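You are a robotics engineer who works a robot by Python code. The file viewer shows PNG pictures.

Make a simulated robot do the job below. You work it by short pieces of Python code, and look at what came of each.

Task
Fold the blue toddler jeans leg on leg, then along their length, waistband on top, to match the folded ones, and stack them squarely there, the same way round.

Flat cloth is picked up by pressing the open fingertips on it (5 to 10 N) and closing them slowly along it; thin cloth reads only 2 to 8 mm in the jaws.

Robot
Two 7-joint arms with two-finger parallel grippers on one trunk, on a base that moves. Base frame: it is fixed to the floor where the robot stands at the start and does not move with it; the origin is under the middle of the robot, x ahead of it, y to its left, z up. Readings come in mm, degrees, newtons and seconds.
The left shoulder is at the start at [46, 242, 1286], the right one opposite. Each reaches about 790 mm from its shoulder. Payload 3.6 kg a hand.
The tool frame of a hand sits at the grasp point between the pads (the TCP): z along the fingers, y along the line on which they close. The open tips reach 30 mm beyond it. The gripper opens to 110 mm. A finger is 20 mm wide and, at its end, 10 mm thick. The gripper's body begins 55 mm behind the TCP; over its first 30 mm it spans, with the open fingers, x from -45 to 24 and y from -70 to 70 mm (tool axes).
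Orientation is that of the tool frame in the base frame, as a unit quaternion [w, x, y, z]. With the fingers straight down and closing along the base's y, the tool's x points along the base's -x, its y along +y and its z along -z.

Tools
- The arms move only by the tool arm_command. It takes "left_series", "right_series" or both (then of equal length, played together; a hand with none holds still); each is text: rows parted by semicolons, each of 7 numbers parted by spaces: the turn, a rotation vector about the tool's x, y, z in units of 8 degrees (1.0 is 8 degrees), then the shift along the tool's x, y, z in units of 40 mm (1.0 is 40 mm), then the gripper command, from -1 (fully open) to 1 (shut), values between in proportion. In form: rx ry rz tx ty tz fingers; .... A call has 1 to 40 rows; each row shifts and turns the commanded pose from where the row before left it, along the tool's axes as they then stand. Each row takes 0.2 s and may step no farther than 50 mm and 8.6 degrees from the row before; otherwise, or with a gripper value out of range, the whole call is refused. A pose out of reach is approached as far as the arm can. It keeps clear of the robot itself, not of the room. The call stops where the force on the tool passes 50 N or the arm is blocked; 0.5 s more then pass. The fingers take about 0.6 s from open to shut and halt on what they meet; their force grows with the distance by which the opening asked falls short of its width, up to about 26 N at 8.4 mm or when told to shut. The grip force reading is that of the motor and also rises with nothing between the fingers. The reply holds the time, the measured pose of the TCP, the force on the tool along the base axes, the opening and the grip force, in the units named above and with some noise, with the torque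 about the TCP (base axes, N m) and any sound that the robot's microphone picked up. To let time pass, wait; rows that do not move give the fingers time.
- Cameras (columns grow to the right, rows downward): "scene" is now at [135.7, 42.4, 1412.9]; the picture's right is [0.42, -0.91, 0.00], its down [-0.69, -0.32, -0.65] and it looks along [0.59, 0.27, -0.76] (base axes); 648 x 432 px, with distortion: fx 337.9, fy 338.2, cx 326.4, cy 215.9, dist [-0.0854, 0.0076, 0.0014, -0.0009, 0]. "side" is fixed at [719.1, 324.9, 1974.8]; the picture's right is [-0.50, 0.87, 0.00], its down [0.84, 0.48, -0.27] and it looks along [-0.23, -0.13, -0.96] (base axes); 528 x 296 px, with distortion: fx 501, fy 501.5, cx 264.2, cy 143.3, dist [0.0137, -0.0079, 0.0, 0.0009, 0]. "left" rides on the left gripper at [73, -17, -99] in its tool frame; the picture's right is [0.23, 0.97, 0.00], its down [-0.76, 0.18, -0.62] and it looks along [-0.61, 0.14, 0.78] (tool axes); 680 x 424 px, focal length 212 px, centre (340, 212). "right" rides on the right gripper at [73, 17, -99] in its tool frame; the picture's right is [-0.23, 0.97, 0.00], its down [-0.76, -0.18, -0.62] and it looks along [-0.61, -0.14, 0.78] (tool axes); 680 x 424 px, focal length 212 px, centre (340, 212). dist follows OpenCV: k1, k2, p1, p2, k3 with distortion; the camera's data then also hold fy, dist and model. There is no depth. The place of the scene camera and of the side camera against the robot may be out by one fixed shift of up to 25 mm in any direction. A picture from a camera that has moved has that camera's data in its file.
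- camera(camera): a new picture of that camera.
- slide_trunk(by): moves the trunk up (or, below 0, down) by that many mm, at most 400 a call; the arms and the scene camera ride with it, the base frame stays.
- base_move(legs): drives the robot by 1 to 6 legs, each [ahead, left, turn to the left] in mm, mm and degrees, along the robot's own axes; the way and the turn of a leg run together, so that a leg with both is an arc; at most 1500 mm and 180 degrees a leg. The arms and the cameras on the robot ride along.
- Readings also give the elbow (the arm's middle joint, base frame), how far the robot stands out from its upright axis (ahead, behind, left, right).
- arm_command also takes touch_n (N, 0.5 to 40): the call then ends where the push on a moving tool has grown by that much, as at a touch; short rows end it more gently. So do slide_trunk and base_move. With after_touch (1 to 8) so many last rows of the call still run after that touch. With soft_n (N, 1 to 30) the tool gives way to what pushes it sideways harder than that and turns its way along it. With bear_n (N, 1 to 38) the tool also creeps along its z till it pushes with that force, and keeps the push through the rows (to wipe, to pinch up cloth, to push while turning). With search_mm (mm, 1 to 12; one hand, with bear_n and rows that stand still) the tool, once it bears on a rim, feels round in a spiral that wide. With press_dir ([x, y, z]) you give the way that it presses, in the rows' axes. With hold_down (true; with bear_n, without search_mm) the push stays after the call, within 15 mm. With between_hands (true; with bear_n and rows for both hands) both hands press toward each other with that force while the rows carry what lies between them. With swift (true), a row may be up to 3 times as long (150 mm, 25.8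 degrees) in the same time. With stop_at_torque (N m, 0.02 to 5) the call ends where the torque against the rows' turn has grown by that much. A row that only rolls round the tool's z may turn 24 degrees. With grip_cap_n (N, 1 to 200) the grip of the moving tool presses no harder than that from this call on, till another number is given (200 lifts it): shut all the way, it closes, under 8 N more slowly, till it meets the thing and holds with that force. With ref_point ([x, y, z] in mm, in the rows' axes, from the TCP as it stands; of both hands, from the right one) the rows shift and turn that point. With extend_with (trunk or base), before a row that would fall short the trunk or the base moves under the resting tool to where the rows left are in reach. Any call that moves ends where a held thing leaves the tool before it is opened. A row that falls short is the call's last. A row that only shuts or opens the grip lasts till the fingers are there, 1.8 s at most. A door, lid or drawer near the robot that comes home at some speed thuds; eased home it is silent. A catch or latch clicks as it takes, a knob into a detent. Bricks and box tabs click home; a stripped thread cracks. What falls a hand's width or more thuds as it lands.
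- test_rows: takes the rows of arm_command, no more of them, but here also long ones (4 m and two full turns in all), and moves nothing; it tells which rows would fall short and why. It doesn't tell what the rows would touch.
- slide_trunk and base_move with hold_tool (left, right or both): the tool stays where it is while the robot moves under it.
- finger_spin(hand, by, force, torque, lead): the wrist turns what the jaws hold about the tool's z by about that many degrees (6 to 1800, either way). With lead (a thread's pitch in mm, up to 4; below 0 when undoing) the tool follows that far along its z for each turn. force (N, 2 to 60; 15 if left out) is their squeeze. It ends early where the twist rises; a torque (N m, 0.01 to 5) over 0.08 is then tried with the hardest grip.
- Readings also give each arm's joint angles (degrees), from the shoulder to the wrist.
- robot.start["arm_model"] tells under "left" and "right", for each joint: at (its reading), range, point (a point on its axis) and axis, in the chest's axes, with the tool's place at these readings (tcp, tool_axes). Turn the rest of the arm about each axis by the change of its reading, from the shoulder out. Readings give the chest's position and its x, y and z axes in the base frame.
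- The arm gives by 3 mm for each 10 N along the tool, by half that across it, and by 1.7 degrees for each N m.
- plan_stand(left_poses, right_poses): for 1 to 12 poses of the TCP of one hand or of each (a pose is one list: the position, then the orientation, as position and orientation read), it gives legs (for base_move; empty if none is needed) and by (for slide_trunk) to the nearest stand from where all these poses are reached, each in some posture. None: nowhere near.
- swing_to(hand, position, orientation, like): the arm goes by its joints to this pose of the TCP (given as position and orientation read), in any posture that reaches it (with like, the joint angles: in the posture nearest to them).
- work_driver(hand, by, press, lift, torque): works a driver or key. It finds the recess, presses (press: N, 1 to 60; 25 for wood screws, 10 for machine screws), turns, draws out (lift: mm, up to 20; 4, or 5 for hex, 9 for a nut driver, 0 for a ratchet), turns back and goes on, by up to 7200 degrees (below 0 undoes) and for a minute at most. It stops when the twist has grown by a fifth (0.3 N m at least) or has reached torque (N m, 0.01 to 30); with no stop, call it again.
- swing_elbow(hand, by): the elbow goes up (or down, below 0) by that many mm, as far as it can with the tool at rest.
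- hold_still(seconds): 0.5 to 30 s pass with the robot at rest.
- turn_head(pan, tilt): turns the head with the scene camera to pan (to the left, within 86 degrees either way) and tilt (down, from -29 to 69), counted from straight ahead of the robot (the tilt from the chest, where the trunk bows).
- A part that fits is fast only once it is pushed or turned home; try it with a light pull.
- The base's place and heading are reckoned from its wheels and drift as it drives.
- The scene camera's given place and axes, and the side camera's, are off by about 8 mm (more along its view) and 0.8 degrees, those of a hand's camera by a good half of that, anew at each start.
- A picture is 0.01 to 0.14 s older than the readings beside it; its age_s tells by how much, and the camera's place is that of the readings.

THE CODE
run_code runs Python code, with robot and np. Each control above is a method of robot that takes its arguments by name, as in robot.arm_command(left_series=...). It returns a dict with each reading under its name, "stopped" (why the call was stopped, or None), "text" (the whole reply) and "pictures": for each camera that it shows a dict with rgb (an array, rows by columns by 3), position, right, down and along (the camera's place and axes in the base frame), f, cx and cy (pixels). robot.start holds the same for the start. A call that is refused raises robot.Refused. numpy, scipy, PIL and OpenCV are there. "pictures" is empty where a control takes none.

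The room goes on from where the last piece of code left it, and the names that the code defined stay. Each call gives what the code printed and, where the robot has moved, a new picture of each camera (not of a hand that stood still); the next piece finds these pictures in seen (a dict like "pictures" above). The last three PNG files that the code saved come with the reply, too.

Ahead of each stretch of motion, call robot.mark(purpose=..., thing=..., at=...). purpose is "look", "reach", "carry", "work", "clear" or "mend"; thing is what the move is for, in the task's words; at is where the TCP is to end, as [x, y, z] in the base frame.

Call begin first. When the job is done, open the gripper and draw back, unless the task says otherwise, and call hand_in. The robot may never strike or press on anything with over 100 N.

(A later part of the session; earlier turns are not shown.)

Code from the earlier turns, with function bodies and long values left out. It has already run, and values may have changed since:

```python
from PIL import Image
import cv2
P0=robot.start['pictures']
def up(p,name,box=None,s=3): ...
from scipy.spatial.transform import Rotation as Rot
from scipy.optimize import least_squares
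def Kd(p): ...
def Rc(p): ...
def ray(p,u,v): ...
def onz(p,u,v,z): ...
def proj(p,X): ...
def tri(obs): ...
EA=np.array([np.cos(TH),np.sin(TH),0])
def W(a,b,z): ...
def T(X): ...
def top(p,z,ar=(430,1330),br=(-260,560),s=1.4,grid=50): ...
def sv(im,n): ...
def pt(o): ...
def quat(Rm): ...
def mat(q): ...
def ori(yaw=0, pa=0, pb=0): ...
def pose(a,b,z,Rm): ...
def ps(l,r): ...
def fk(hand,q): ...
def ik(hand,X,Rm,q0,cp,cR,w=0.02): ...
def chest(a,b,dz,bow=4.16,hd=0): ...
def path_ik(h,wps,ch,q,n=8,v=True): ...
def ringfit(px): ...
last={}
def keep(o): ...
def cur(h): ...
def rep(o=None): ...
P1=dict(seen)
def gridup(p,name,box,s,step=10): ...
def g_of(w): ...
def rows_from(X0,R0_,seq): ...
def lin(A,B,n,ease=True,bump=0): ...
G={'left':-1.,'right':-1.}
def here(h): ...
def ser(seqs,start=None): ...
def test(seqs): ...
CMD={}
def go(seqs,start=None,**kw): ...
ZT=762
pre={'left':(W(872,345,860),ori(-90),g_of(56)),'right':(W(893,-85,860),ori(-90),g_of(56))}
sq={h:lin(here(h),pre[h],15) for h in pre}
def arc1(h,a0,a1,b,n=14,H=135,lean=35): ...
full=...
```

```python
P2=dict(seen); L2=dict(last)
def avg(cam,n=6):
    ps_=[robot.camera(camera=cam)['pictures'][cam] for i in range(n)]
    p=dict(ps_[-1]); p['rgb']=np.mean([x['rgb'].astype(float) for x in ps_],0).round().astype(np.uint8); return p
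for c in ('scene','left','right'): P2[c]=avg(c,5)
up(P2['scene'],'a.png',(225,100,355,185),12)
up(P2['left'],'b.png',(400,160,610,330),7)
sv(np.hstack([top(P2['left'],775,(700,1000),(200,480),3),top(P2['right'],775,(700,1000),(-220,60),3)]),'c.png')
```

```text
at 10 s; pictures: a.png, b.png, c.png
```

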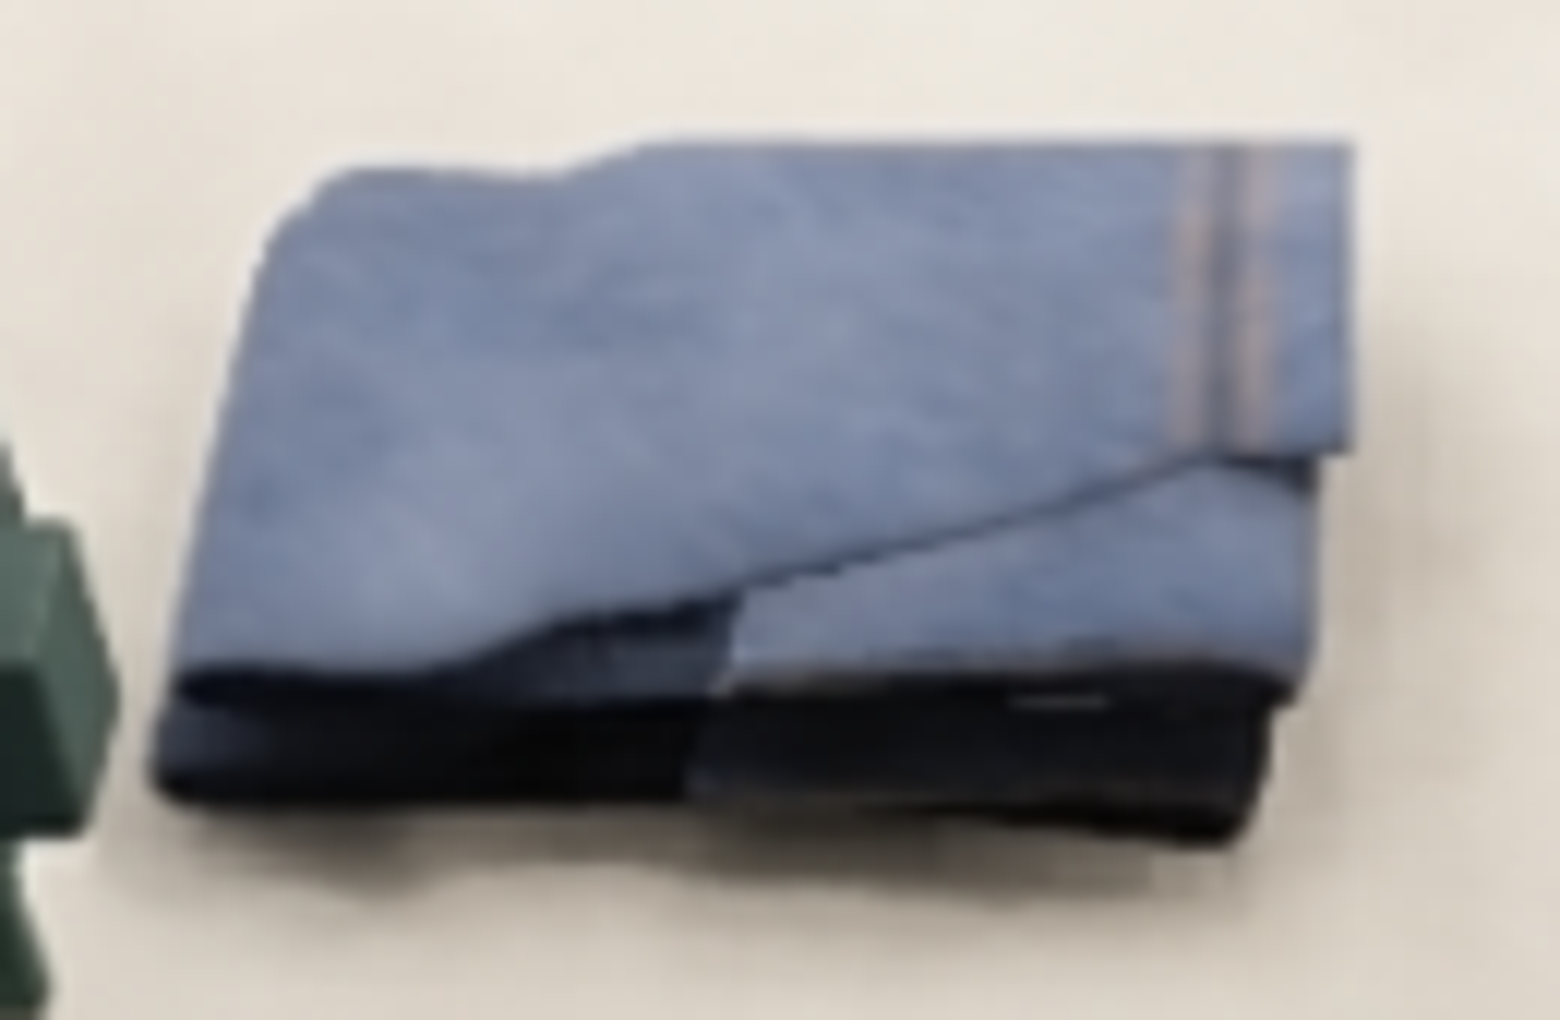

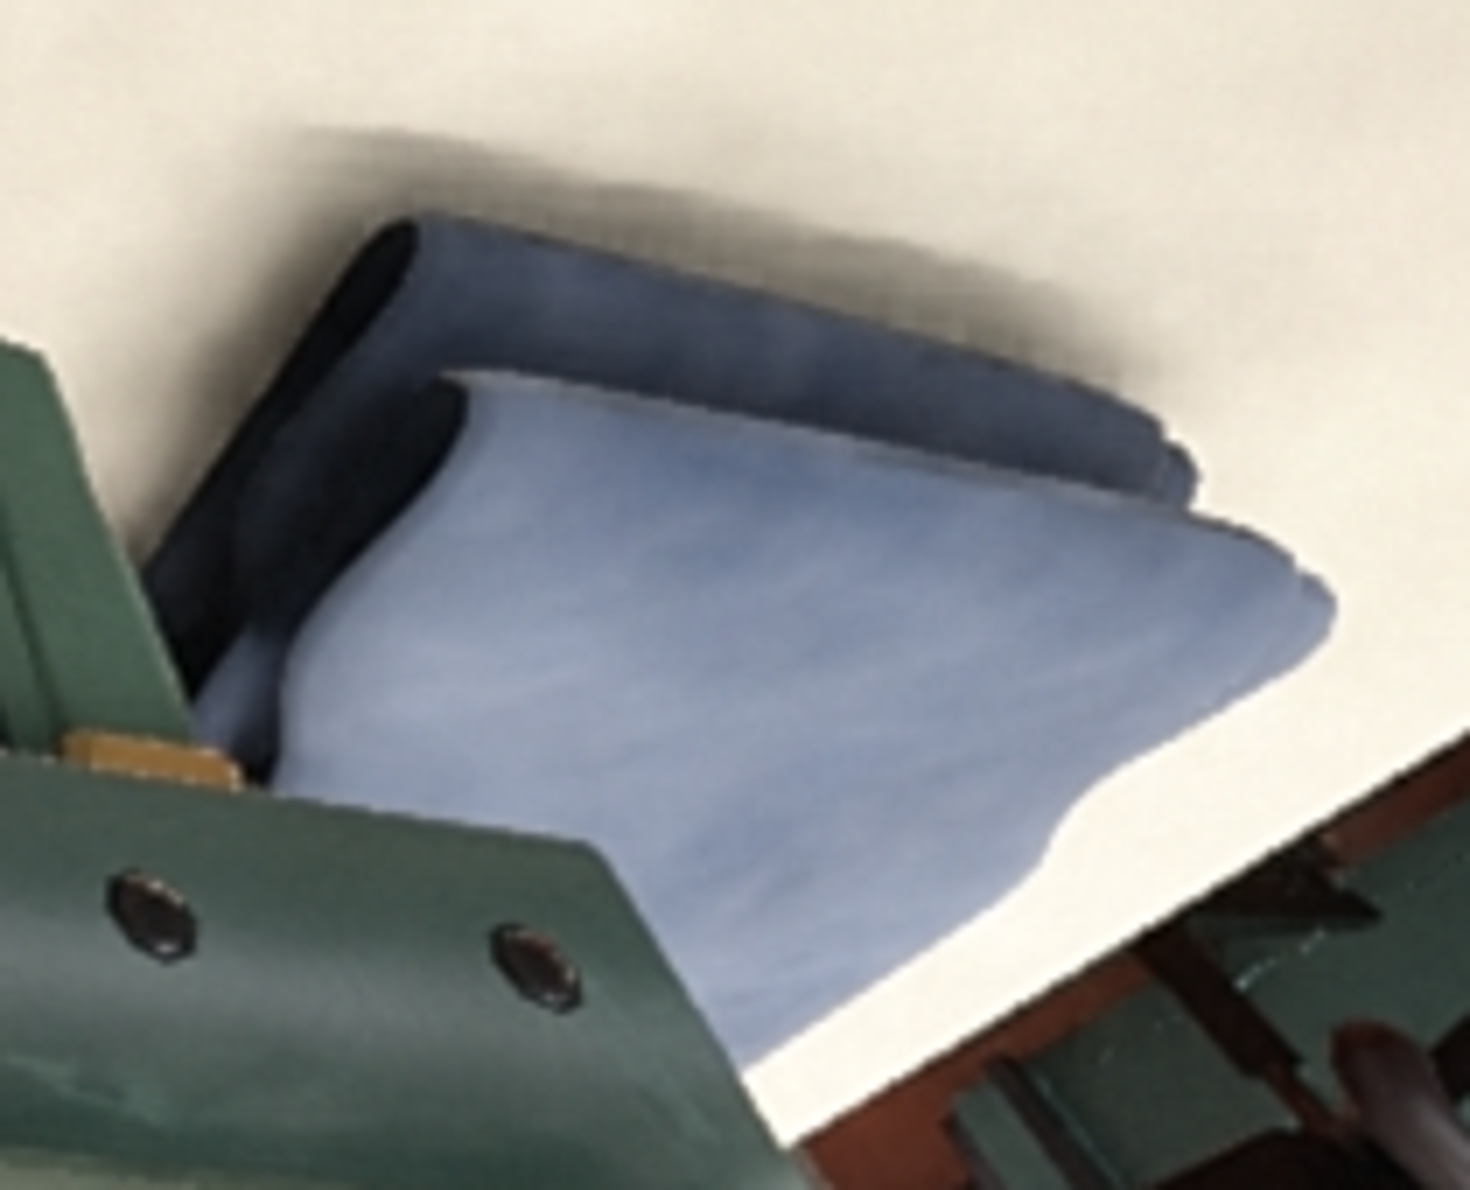

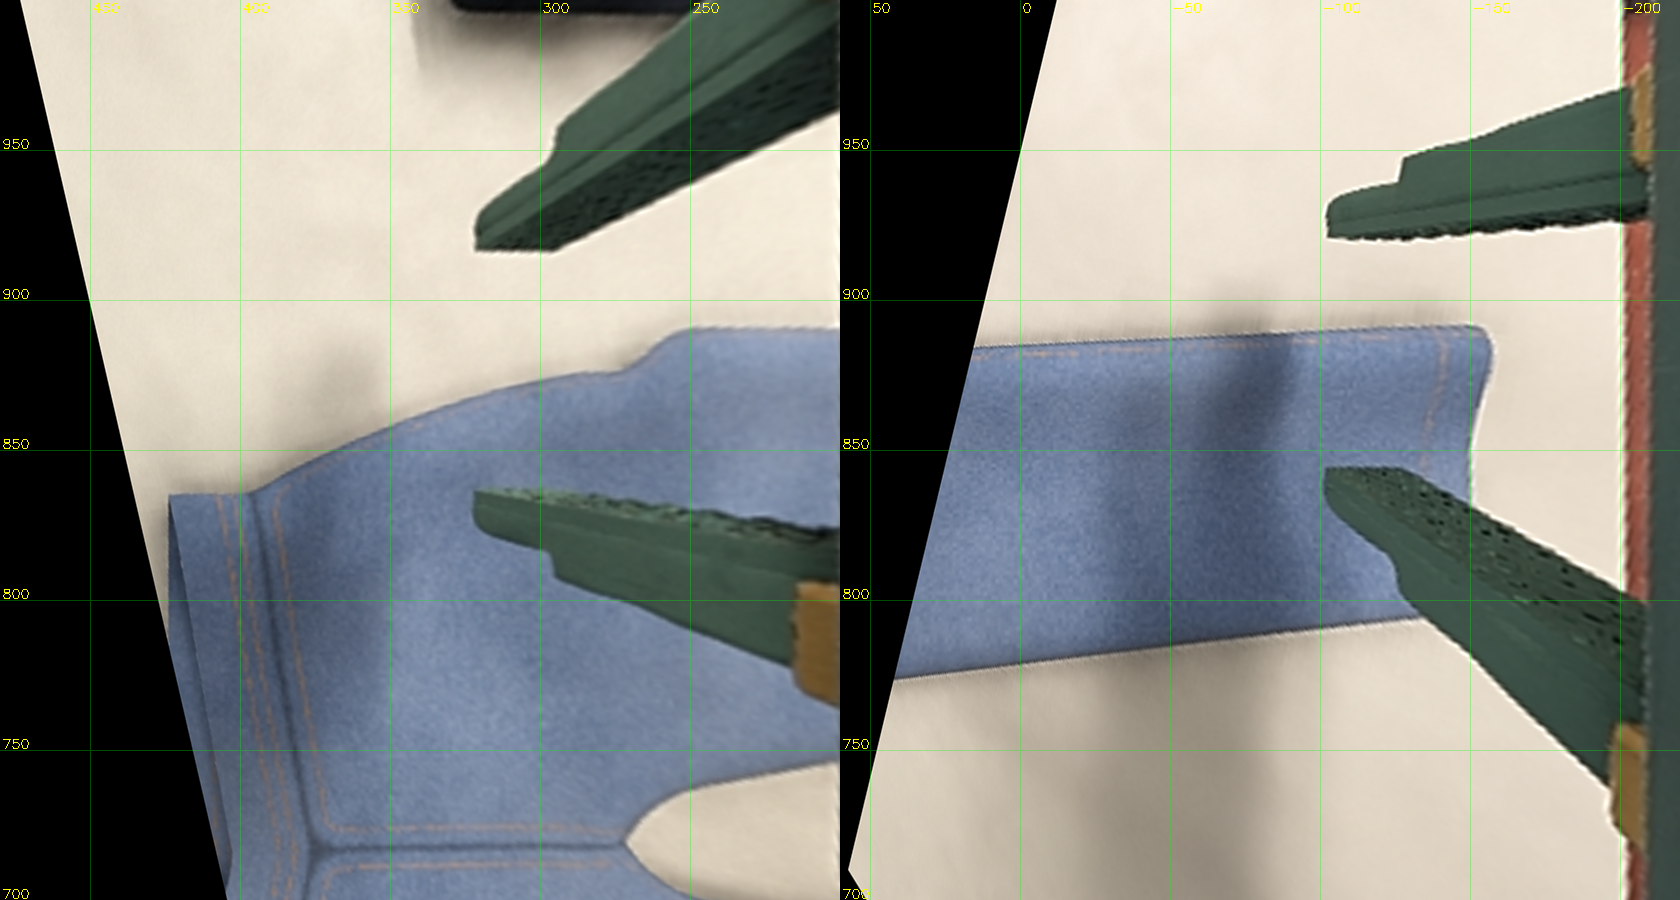

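```python
V={'S0':P0['scene'],'D0':P0['side'],'L0':P0['left'],'R0':P0['right'],'S2':P2['scene'],'L1':P1['left'],'R1':P1['right'],'L2':P2['left'],'R2':P2['right']}
obs=[('NL','S0',152,249.5),('NL','D0',437.5,206.5),('NL','L0',454.5,160.5),('NL','S2',85.5,429),
('NR','D0',160.8,125),('NR','L0',103.5,159.5),('NR','R0',307.7,222.3),('NR','S2',555.3,423.3),('NR','R1',19,98.5),
('FL','S0',261.7,83),('FL','R0',595,309.3),('FL','S2',196.7,97.7),
('FR','S0',448,104),('FR','L1',44,299),
('CR','S0',272,187.7),('CR','D0',321.3,283.7),('CR','L0',343.6,247),('CR','R0',537.6,228.3),('CR','S2',249,275.5),('CR','L1',198,154),('CR','R1',417.5,192),('CR','L2',175.5,186),
('J','S0',236.7,182.5),('J','L0',381.5,246.7),('J','R0',592,213.7),('J','S2',192,276),('J','R1',490,179),('J','L2',138,66),
('WF','S0',235.5,153.3),('WF','R0',607.3,241),('WF','S2',181,222.7),('WF','L1',287,223),('WF','L2',311.5,23.5),
('HFO','S0',433,166.7),('HFO','S2',460.3,199.5),('HFO','R2',353,211),
('HNO','D0',171.3,161),('HNO','S2',508.5,369),('HNO','R1',104,153),('HNO','L0',151,197),('HNO','R0',345,239.5),
('HNI','D0',158.5,199),('HNI','S2',493,311.5),('HNI','R2',164,244),('HNI','R1',152,205)]
def sheet(obs,name,r=9,s=9,cols=10):
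    tiles=[]
    for n,c,u,v in obs:
        M=np.array([[s,0,(r-u)*s],[0,s,(r-v)*s]],float)
        t=cv2.warpAffine(np.ascontiguousarray(V[c]['rgb']),M,(2*r*s,2*r*s),flags=cv2.INTER_CUBIC)
        cv2.drawMarker(t,(r*s,r*s),(255,0,0),cv2.MARKER_CROSS,14,1); cv2.putText(t,n+' '+c,(2,12),0,0.45,(0,255,0),1)
        tiles.append(t)
    while len(tiles)%cols: tiles.append(tiles[0]*0)
    sv(np.vstack([np.hstack(tiles[i:i+cols]) for i in range(0,len(tiles),cols)]),name)
sheet(obs,'a.png')
```

```text
at 10 s; pictures: a.png
```

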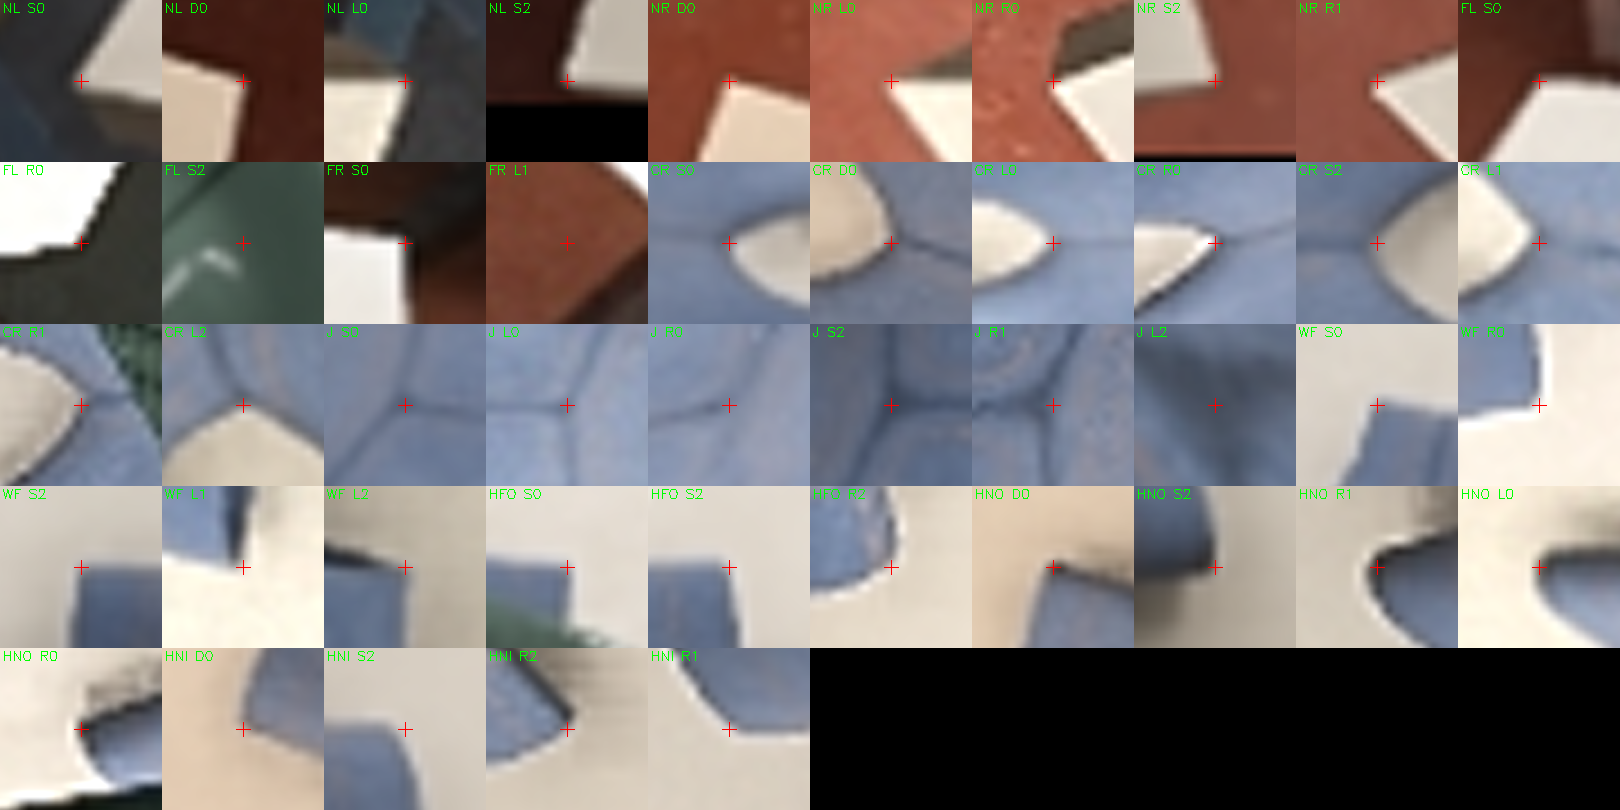

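```python
V['S1']=P1['scene']
fix={('NL','S0'):(-.3,.5),('NL','D0'):(.2,0),('NL','S2'):(-.4,.4),('NR','L0'):(-.4,-.2),('NR','R0'):(-.3,.2),('NR','S2'):(.3,.3),('NR','R1'):(-1,.5),('FL','S0'):(0,-.4),('FL','R0'):(-.3,0),('FR','S0'):(0,-.6),
('CR','S0'):(0,-.2),('CR','D0'):(.1,-.7),('CR','L0'):(-.3,0),('CR','R0'):(.2,-.3),('CR','L1'):(-.3,-.7),('CR','R1'):(.3,-.2),('J','L0'):(-.3,.4),('J','S2'):(.3,0),('J','R1'):(-1.6,0),('J','L2'):(0,-1.5),('WF','S0'):(0,-.3),('WF','R0'):(0,.3),('WF','S2'):(0,-.3),('WF','L1'):(-.3,.2),('HFO','S0'):(.2,-.6),('HFO','S2'):(0,-.4),('HNI','R2'):(.5,-1.2)}
ob=[(n,c,u+fix.get((n,c),(0,0))[0],v+fix.get((n,c),(0,0))[1]) for n,c,u,v in obs if (n,c) not in [('FL','S2'),('FR','L1')]]+[('FL','S1',196.5,97.6)]
names=sorted({o[0] for o in ob})
def adj(p,d):
    q=dict(p); Rm=Rc(p); q['position']=np.array(p['position'])+Rm.T@d[:3]
    R2=Rot.from_rotvec(np.radians(d[3:6])).as_matrix()@Rm
    q['right'],q['down'],q['along']=R2; return q
def basefix(p,d):
    q=dict(p); Rz=Rot.from_euler('z',d[2],degrees=True).as_matrix()
    q['position']=Rz@p['position']+[d[0],d[1],0]
    for k in('right','down','along'): q[k]=Rz@p[k]
    return q
X0=np.array([tri([(V[c],u,v) for n,c,u,v in ob if n==m])[0] if m!='FR' else W(1310,-200,762) for m in names])
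def cams(x):
    out={}
    hv=[k for k in V if k[0] in 'LR']
    for k,p in V.items():
        i='SDLR'.index(k[0]); q=adj(p,x[6*i:6*i+6])
        if k in hv: j=hv.index(k); q['position']=q['position']+x[27+3*j:30+3*j]
        if k[1]=='0': q=basefix(q,x[24:27])
        out[k]=q
    return out
NC=27+18
def res(x):
    C=cams(x); Pn=dict(zip(names,x[NC:].reshape(-1,3))); r=[]
    for n,c,u,v in ob: r+=list((proj(C[c],Pn[n])[0]-[u,v])/(1.5 if n[0]=='H' else 0.5))
    r+=list(x[0:3]/12)+list(x[3:6]/.6)+list(x[6:9]/14)+list(x[9:12]/.6)+list(x[12:15]/3)+list(x[15:18]/.4)+list(x[18:21]/3)+list(x[21:24]/.4)+list(x[24:27]/[8,8,.5])+list(x[27:45]/1.5)
    z=[Pn[k][2] for k in('NL','NR','FL','FR')]; r+=list((z-np.mean(z))/.3)
    e=Pn['NR']-Pn['NL'];f=Pn['FL']-Pn['NL']; r+=[e@f/800/.5]+list((Pn['NR']+f-Pn['FR'])/.5)
    return np.array(r)
s=least_squares(res,np.r_[np.zeros(NC),X0.ravel()]); xb=s.x
print('cost',s.cost); print(np.round(xb[:24].reshape(4,6),2),np.round(xb[24:27],2),np.round(xb[27:45].reshape(-1,3),1))
for n,X in zip(names,xb[NC:].reshape(-1,3)): print(n,np.round(T(X),1))
C=cams(xb)
def cal(p,k): return adj(p,xb[6*'SDLR'.index(k):6*'SDLR'.index(k)+6])
# stack points
for nm,(us,vs),(ul,vl) in [('top-near-left',(225+175/12-.5,100+670/12-.5),(400+470/7-.5,160+400/7-.5)),('notch',(225+640/12-.5,100+143/12-.5),(400+1040/7-.5,160+870/7-.5)),('far-left',(225+330/12-.5,100+175/12-.5),(400+1335/7-.5,160+615/7-.5))]:
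    print(nm,end=' '); pt([(C['S2'],us,vs),(C['L2'],ul,vl)])
sv(top(C['S2'],775,(450,1330),(-240,530),1.5),'a.png')
sv(top(C['S2'],812,(930,1200),(80,380),4),'b.png')
```

```text
cost 22.01532808071414
[[ 3.280e+00  1.468e+01 -5.450e+00  3.000e-02 -2.300e-01  1.000e-02]
 [-2.520e+00 -3.060e+00  1.268e+01  6.000e-02  1.100e-01  7.000e-02]
 [ 2.480e+00 -3.370e+00 -1.300e-01 -3.700e-01  1.400e-01  1.200e-01]
 [ 3.660e+00  3.000e-01 -3.510e+00  4.000e-01 -1.100e-01 -1.000e-01]] [-3.29 -0.63 -0.09] [[ 0.  -1.7 -0.1]
 [ 1.2 -0.1  0.7]
 [-1.3 -0.6  0.6]
 [-0.6  1.8  0.4]
 [ 2.5  0.  -0.9]
 [-1.   1.  -0.3]]
CR [725.  277.4 775. ]
FL [1276.5  500.   769.3]
FR [1280.1 -201.9  769.2]
HFO [ 894.2 -146.3  787.3]
HNI [ 652.3 -150.2  777.3]
HNO [ 558.5 -146.9  781. ]
J [723.9 379.3 776.4]
NL [474.2 495.8 769.2]
NR [ 477.9 -206.   769.2]
WF [839.2 427.4 780.7]
top-near-left [998. 328. 808.] [array([-0. ,  0.4]), array([0.9, 0.6])]
notch [1157.  255.  807.] [array([0. , 0.1]), array([0.1, 0. ])]
far-left [1148.  319.  806.] [array([0. , 0.1]), array([0.3, 0.1])]
at 10 s; pictures: a.png, b.png
```

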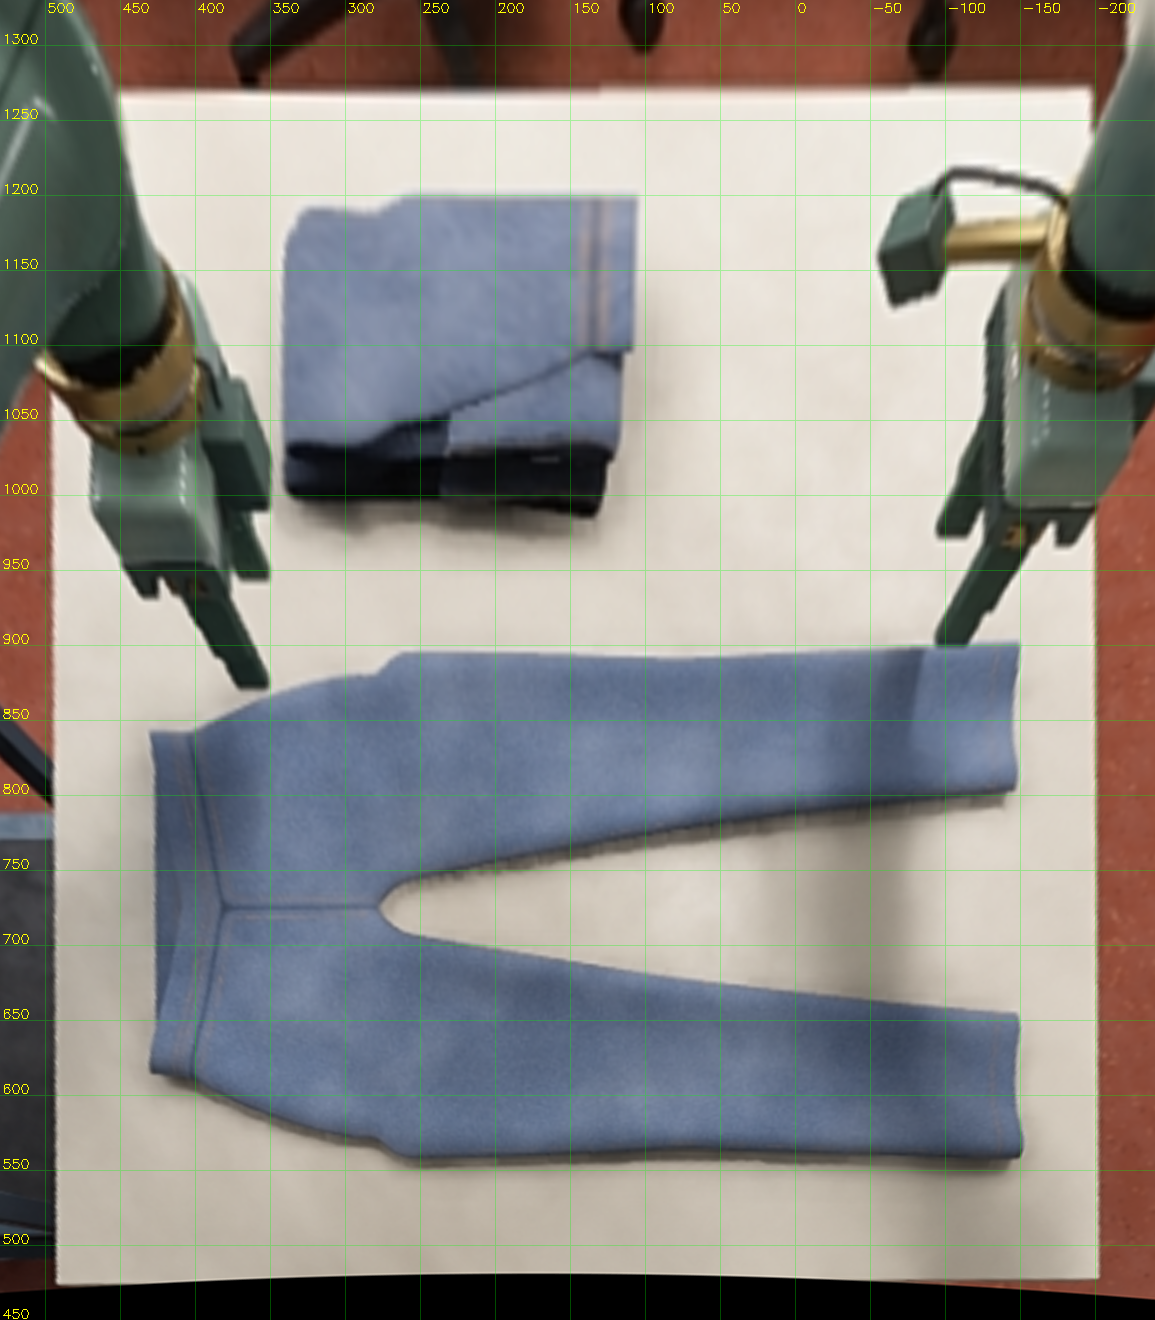

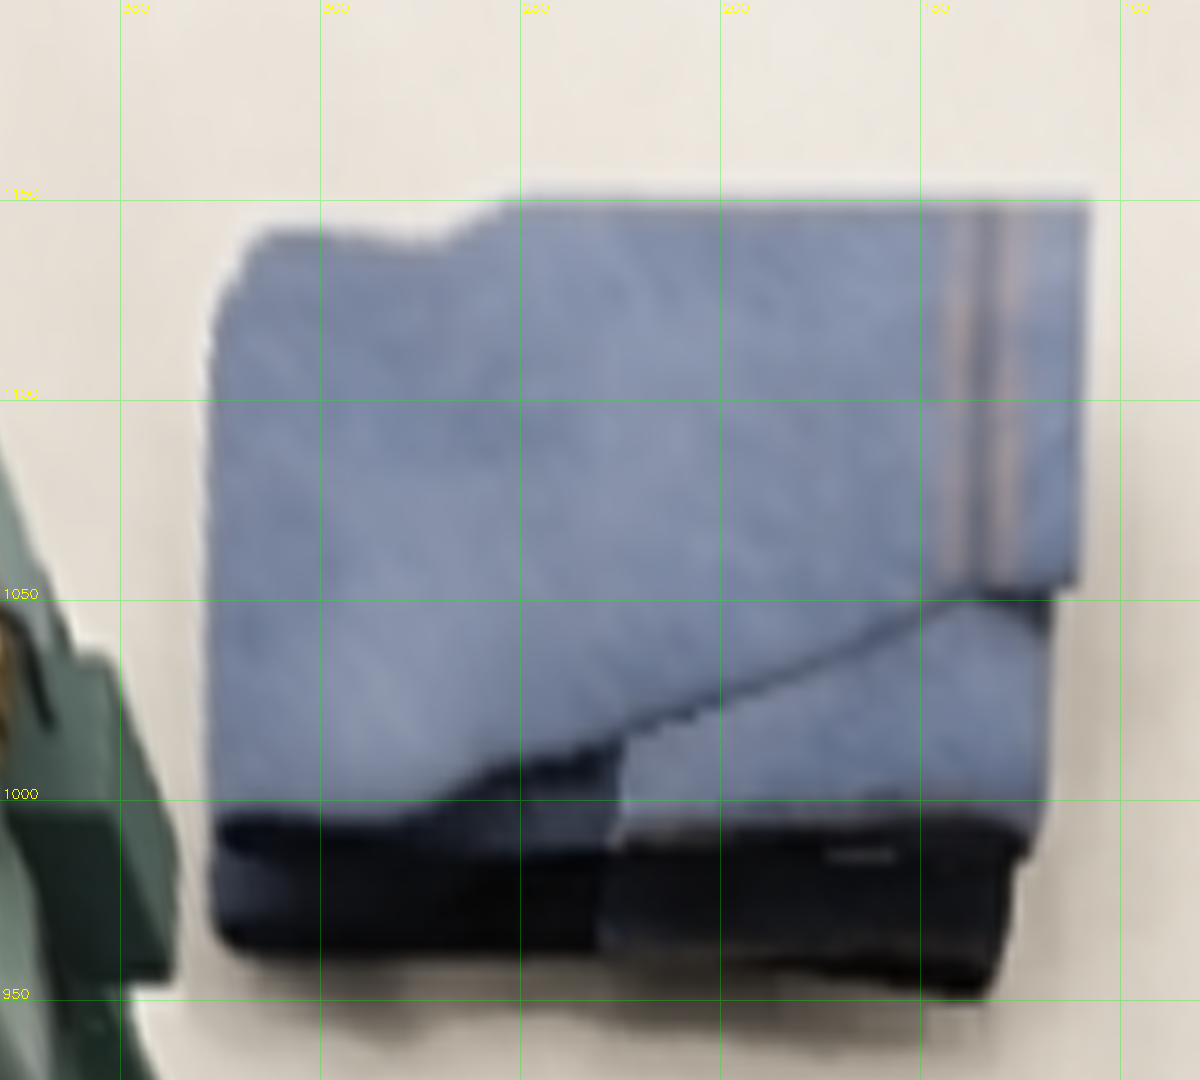

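```python
ZT=769
def edge_a(p,b,z,a0,a1):
    aa=np.arange(a0,a1,0.5); uv=proj(p,np.array([W(a,b,z) for a in aa])).astype(np.float32)
    c=cv2.remap(np.ascontiguousarray(p['rgb']),uv[None,:,0],uv[None,:,1],cv2.INTER_LINEAR)[0].astype(float)
    m=c[:,2]-c[:,0]>8; return aa[m].min(),aa[m].max()
eL=edge_a(cal(P2['left'],'L'),345,781,800,900)[1]; eR=edge_a(cal(P2['right'],'R'),-85,783,830,920)[1]
print(eL,eR)
gp={'left':(W(eL-17,345,ZT+41),ori(-90),g_of(52)),'right':(W(eR-19,-85,ZT+41),ori(-90),g_of(52))}
o=go({h:lin(here(h),gp[h],5) for h in gp})
o=go({h:[here(h)]*4 for h in gp},bear_n=6)
print(o['text'])
```

```text
863.0 893.0
left [847.3 344.9 813.7] z-axis [ 0. -0. -1.] y-axis [ 1. -0.  0.] F [ 1.8 -0.   8. ] w 52.4 g 0.0 q [  49.   22.  -45.   73.   80. -114.  -21.]
right [874.6 -84.9 810.5] z-axis [-0. -0. -1.] y-axis [ 1.    0.01 -0.  ] F [-0.1  0.   0.1] w 52.1 g 0.1 q [  79.   28. -101.   62. -118.   78.  -75.]
left [846.3 344.6 813.9] z-axis [ 0.   -0.01 -1.  ] y-axis [ 1. -0.  0.] F [1.2 0.3 6.3] w 52.4 g 0.0 q [  49.   22.  -45.   73.   80. -114.  -21.]
right [875.  -85.  808.3] z-axis [-0. -0. -1.] y-axis [ 1.    0.01 -0.  ] F [0.6 0.5 6.5] w 52.1 g 0.0 q [  79.   27. -101.   61. -117.   78.  -76.]
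time: 12.3
left_position: [750.7, 520.9, 813.9]
left_orientation: [0.003, 0.626, 0.78, -0.001]
left_ft_force: [1.1, 0.6, 6.3]
left_mean force: [1.56, 0.28, 6.4]
left_ft_torque: [-0.06, 0.13, -0.01]
left_width: 52.4
left_grip_force: 0.0
left_joint angles: [49.0, 21.8, -45.4, 72.9, 80.0, -114.0, -20.7]
left_elbow: [471.0, 599.0, 1009.1]
right_position: [872.5, 107.9, 808.3]
right_orientation: [0.0, 0.623, 0.782, -0.003]
right_ft_force: [0.5, 0.6, 6.5]
right_mean force: [0.17, 0.4, 4.0]
right_ft_torque: [-0.08, 0.11, 0.0]
right_width: 52.1
right_grip_force: 0.0
right_joint angles: [78.9, 27.2, -101.1, 61.0, -117.3, 77.7, -75.9]
right_elbow: [680.1, -68.9, 1120.0]
left joints allow a turn about the tool's z of: [150.0, -230.0]
right joints allow a turn about the tool's z of: [260.0, -100.0]
trunk travel left (down, up): [-331.0, 432.0]
robot x, y, heading: [271.2, 206.0, 12.4]
stands out: [620.0, 320.0, 420.0, 430.0]
chest position: [314.9, 218.0, 1218.0]
chest axes: [[0.9694, 0.2138, -0.121], [-0.2153, 0.9765, 0.0001], [0.1181, 0.026, 0.9927]]
head pan, tilt: [-0.1, 54.0]
at 12 s; pictures: scene, right, left, side
```

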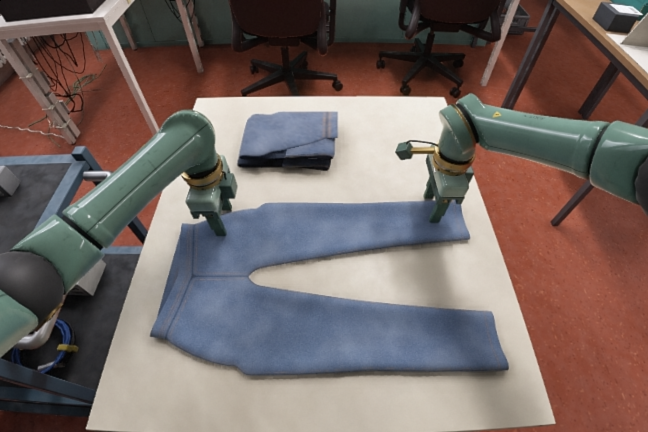

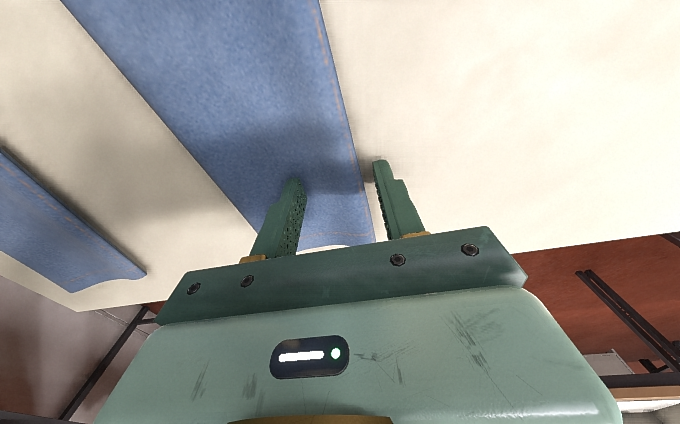

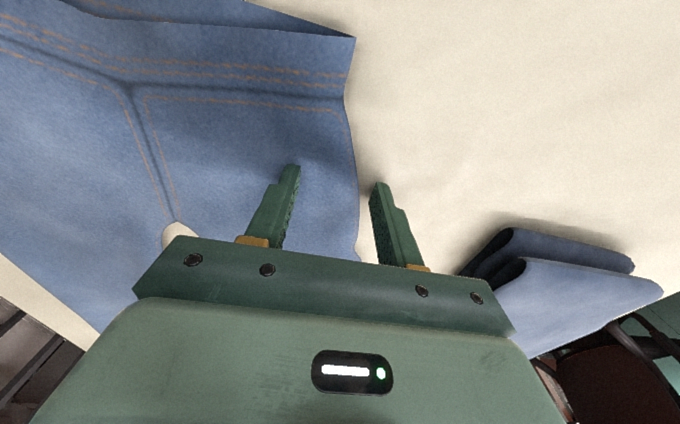

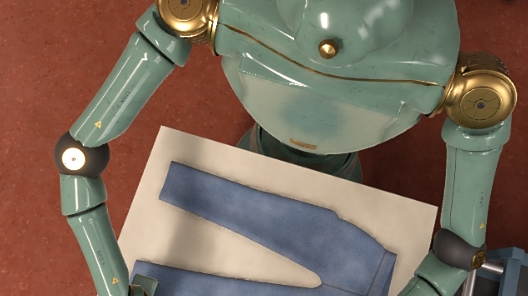

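```python
P3=dict(seen)
def crop(p,box,s): return np.array(Image.fromarray(p['rgb']).crop(box).resize((int((box[2]-box[0])*s),int((box[3]-box[1])*s)),Image.BICUBIC))
sv(np.hstack([crop(P3['left'],(260,120,430,270),5),crop(P3['right'],(260,120,430,270),5)]),'a.png')
sv(np.hstack([crop(P3['scene'],(175,180,265,260),9),crop(P3['scene'],(400,170,490,250),9)]),'b.png')
```

```text
at 12 s; pictures: a.png, b.png
```

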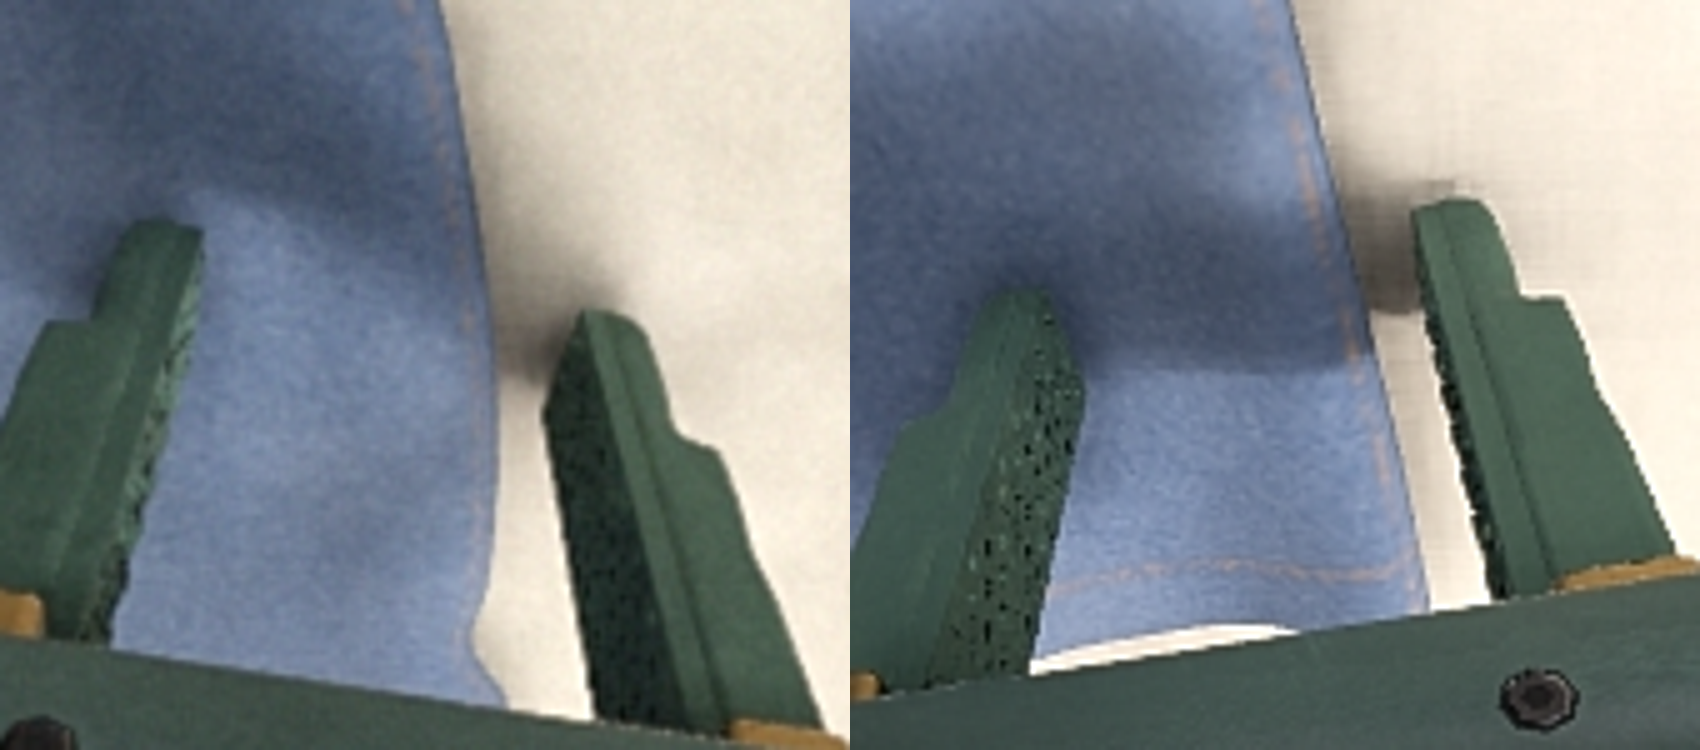

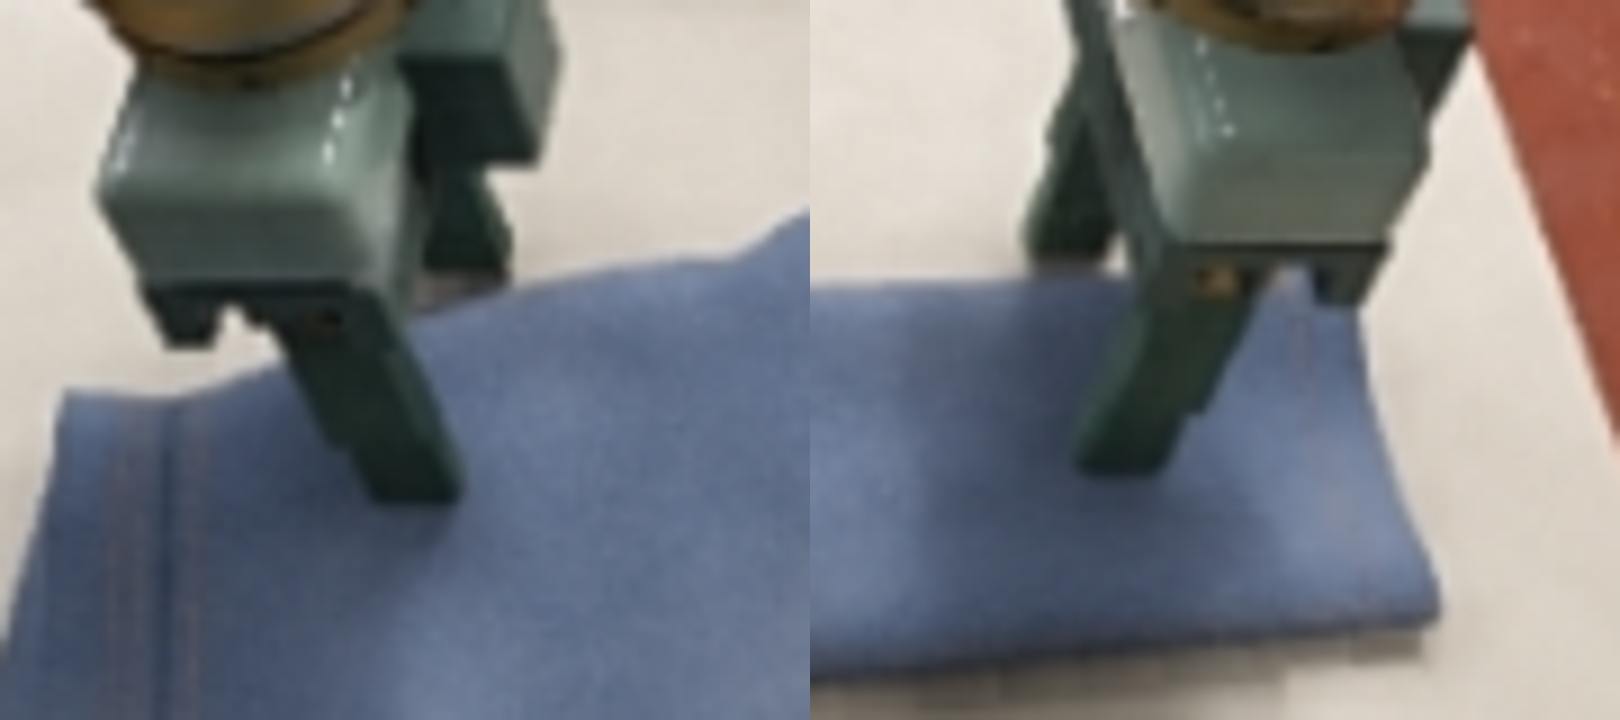

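```python
def pinch(h,shift,n=10,hold=2):
    X,Rm,g=here(h)
    s=lin((X,Rm,g),(X+shift,Rm,1.0),n,ease=False); return s+[s[-1]]*hold
o=go({h:pinch(h,-22*EA) for h in ('left','right')},bear_n=6)
sv(np.hstack([crop(o['pictures']['left'],(240,110,450,280),4),crop(o['pictures']['right'],(240,110,450,280),4)]),'a.png')
```

```text
left [825.1 344.4 814.3] z-axis [ 0.   -0.01 -1.  ] y-axis [1. 0. 0.] F [ 1.5 -0.9  5.5] w 7.6 g 8.3 q [  46.   24.  -46.   80.   82. -116.  -16.]
right [853.3 -84.2 808.1] z-axis [ 0.01 -0.   -1.  ] y-axis [1.   0.01 0.01] F [1.7 0.9 6.8] w 6.1 g 3.8 q [  79.   31. -102.   70. -120.   77.  -70.]
Traceback (most recent call last):
  File "code18", line 6, in <module>
    sv(np.hstack([crop(o['pictures']['left'],(240,110,450,280),4),crop(o['pictures']['right'],(240,110,450,280),4)]),'a.png')
                       ~~~~~~~~~~~~~^^^^^^^^
KeyError: 'left'
at 15 s; pictures: scene, right, left, side
```

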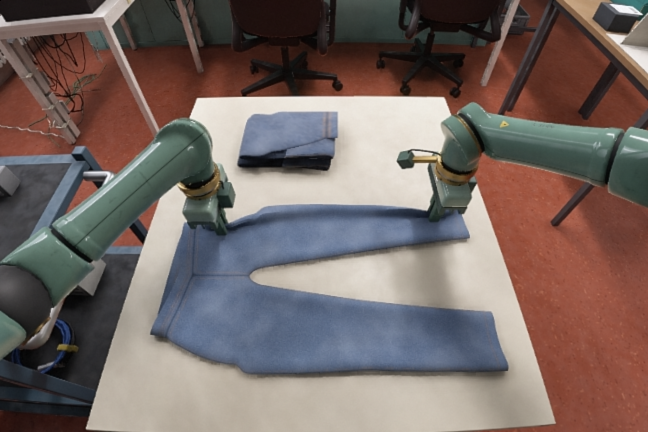

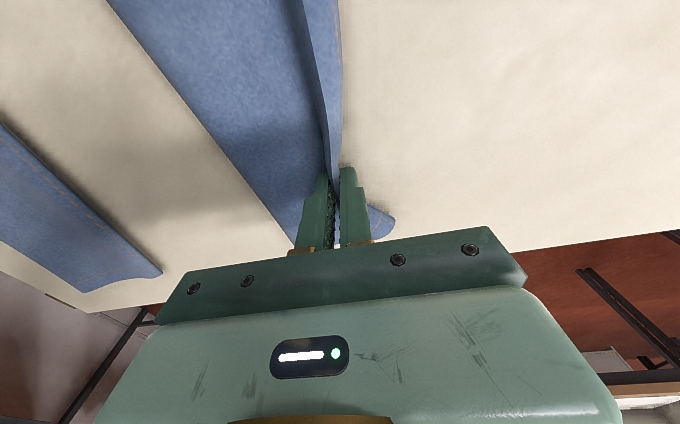

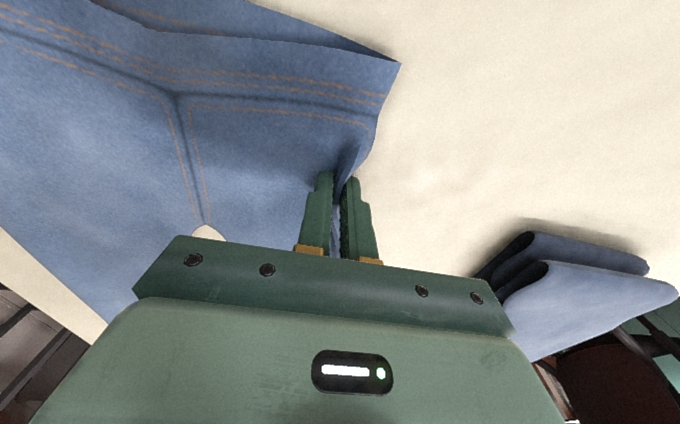

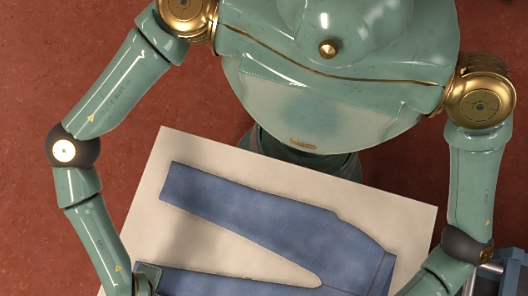

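```python
def tip(h): X,Rm=cur(h); return X+30*Rm[:,2]
def fromtip(Xt,Rm,g): return (np.array(Xt)-30*Rm[:,2],Rm,g)
t0={h:T(tip(h)) for h in ('left','right')}; print(t0)
robot.mark(purpose='work',thing='far leg of the blue toddler jeans, folded onto the near leg',at=[float(x) for x in W(617,345,828)])
sq={}
for h,(da,H) in {'left':(52,74),'right':(68,94)}.items():
    s=[]
    for i in range(1,9):
        t=np.radians(65)*i/8
        s.append(fromtip(W(t0[h][0]-da*(1-np.cos(t))/(1-np.cos(np.radians(65))),t0[h][1],t0[h][2]+H*np.sin(t)/np.sin(np.radians(65))),ori(-90,6*i/8),1))
    sq[h]=s
o=go(sq)
```

```text
{'left': array([825.23214079, 344.04846642, 784.3023985 ]), 'right': array([853.44932951, -84.2689134 , 778.1006002 ])}
left [769.3 343.5 885.4] z-axis [ 0.09  0.   -1.  ] y-axis [1.   0.   0.09] F [ 0.2 -0.7 -0.3] w 3.8 g 26.4 q [  45.   36.  -48.  107.   93. -127.    5.]
right [781.9 -84.7 899.1] z-axis [ 0.1  0.  -1. ] y-axis [1.  0.  0.1] F [-0.4  1.3 -0.5] w 4.2 g 26.2 q [  89.   48. -103.  106. -130.   84.  -52.]
at 17 s; pictures: scene, right, left, side
```

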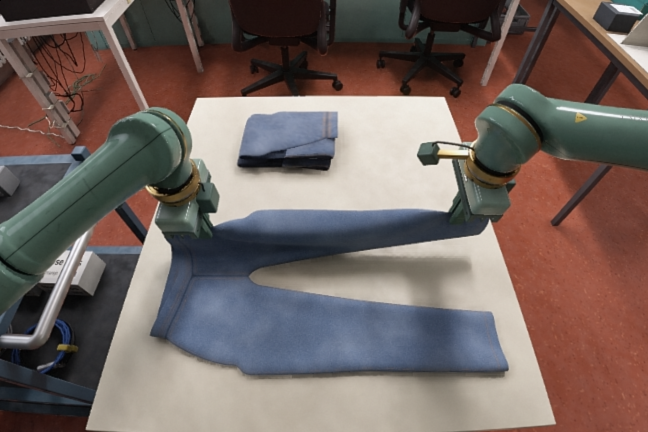

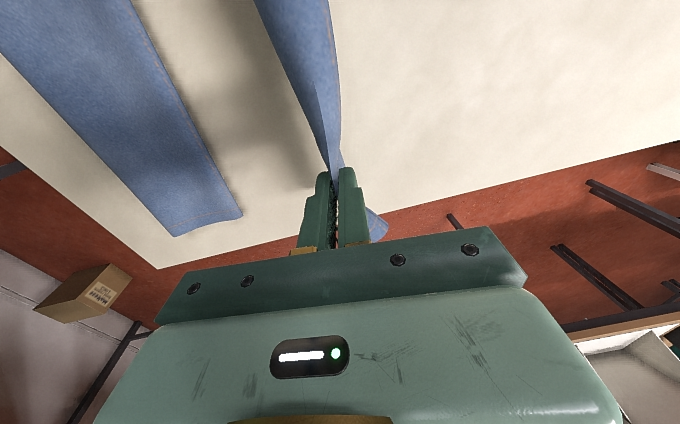

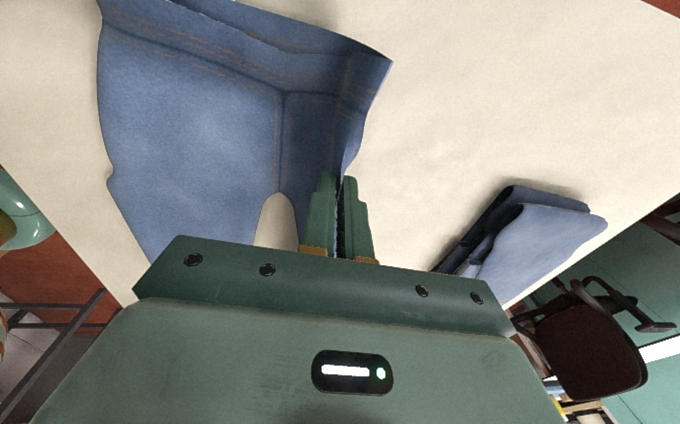

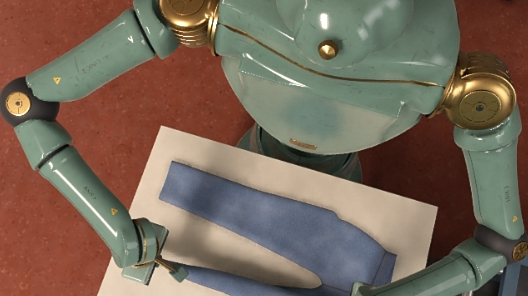

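```python
o=keep(robot.base_move(legs=[[-90,0,0]])); rep(o); print(last['robot x, y, heading'])
```

```text
left [679.1 343.3 885.9] z-axis [ 0.1  0.  -1. ] y-axis [1.  0.  0.1] F [-0.3 -1.1 -0.5] w 3.8 g 26.1 q [  45.   36.  -48.  107.   93. -127.    5.]
right [690.7 -84.7 899.8] z-axis [ 0.1   0.   -0.99] y-axis [ 0.99 -0.    0.1 ] F [-0.5  1.  -0.4] w 4.2 g 25.7 q [  89.   48. -103.  106. -130.   83.  -52.]
[186.5, 187.4, 12.4]
at 19 s; pictures: scene, right, left, side
```

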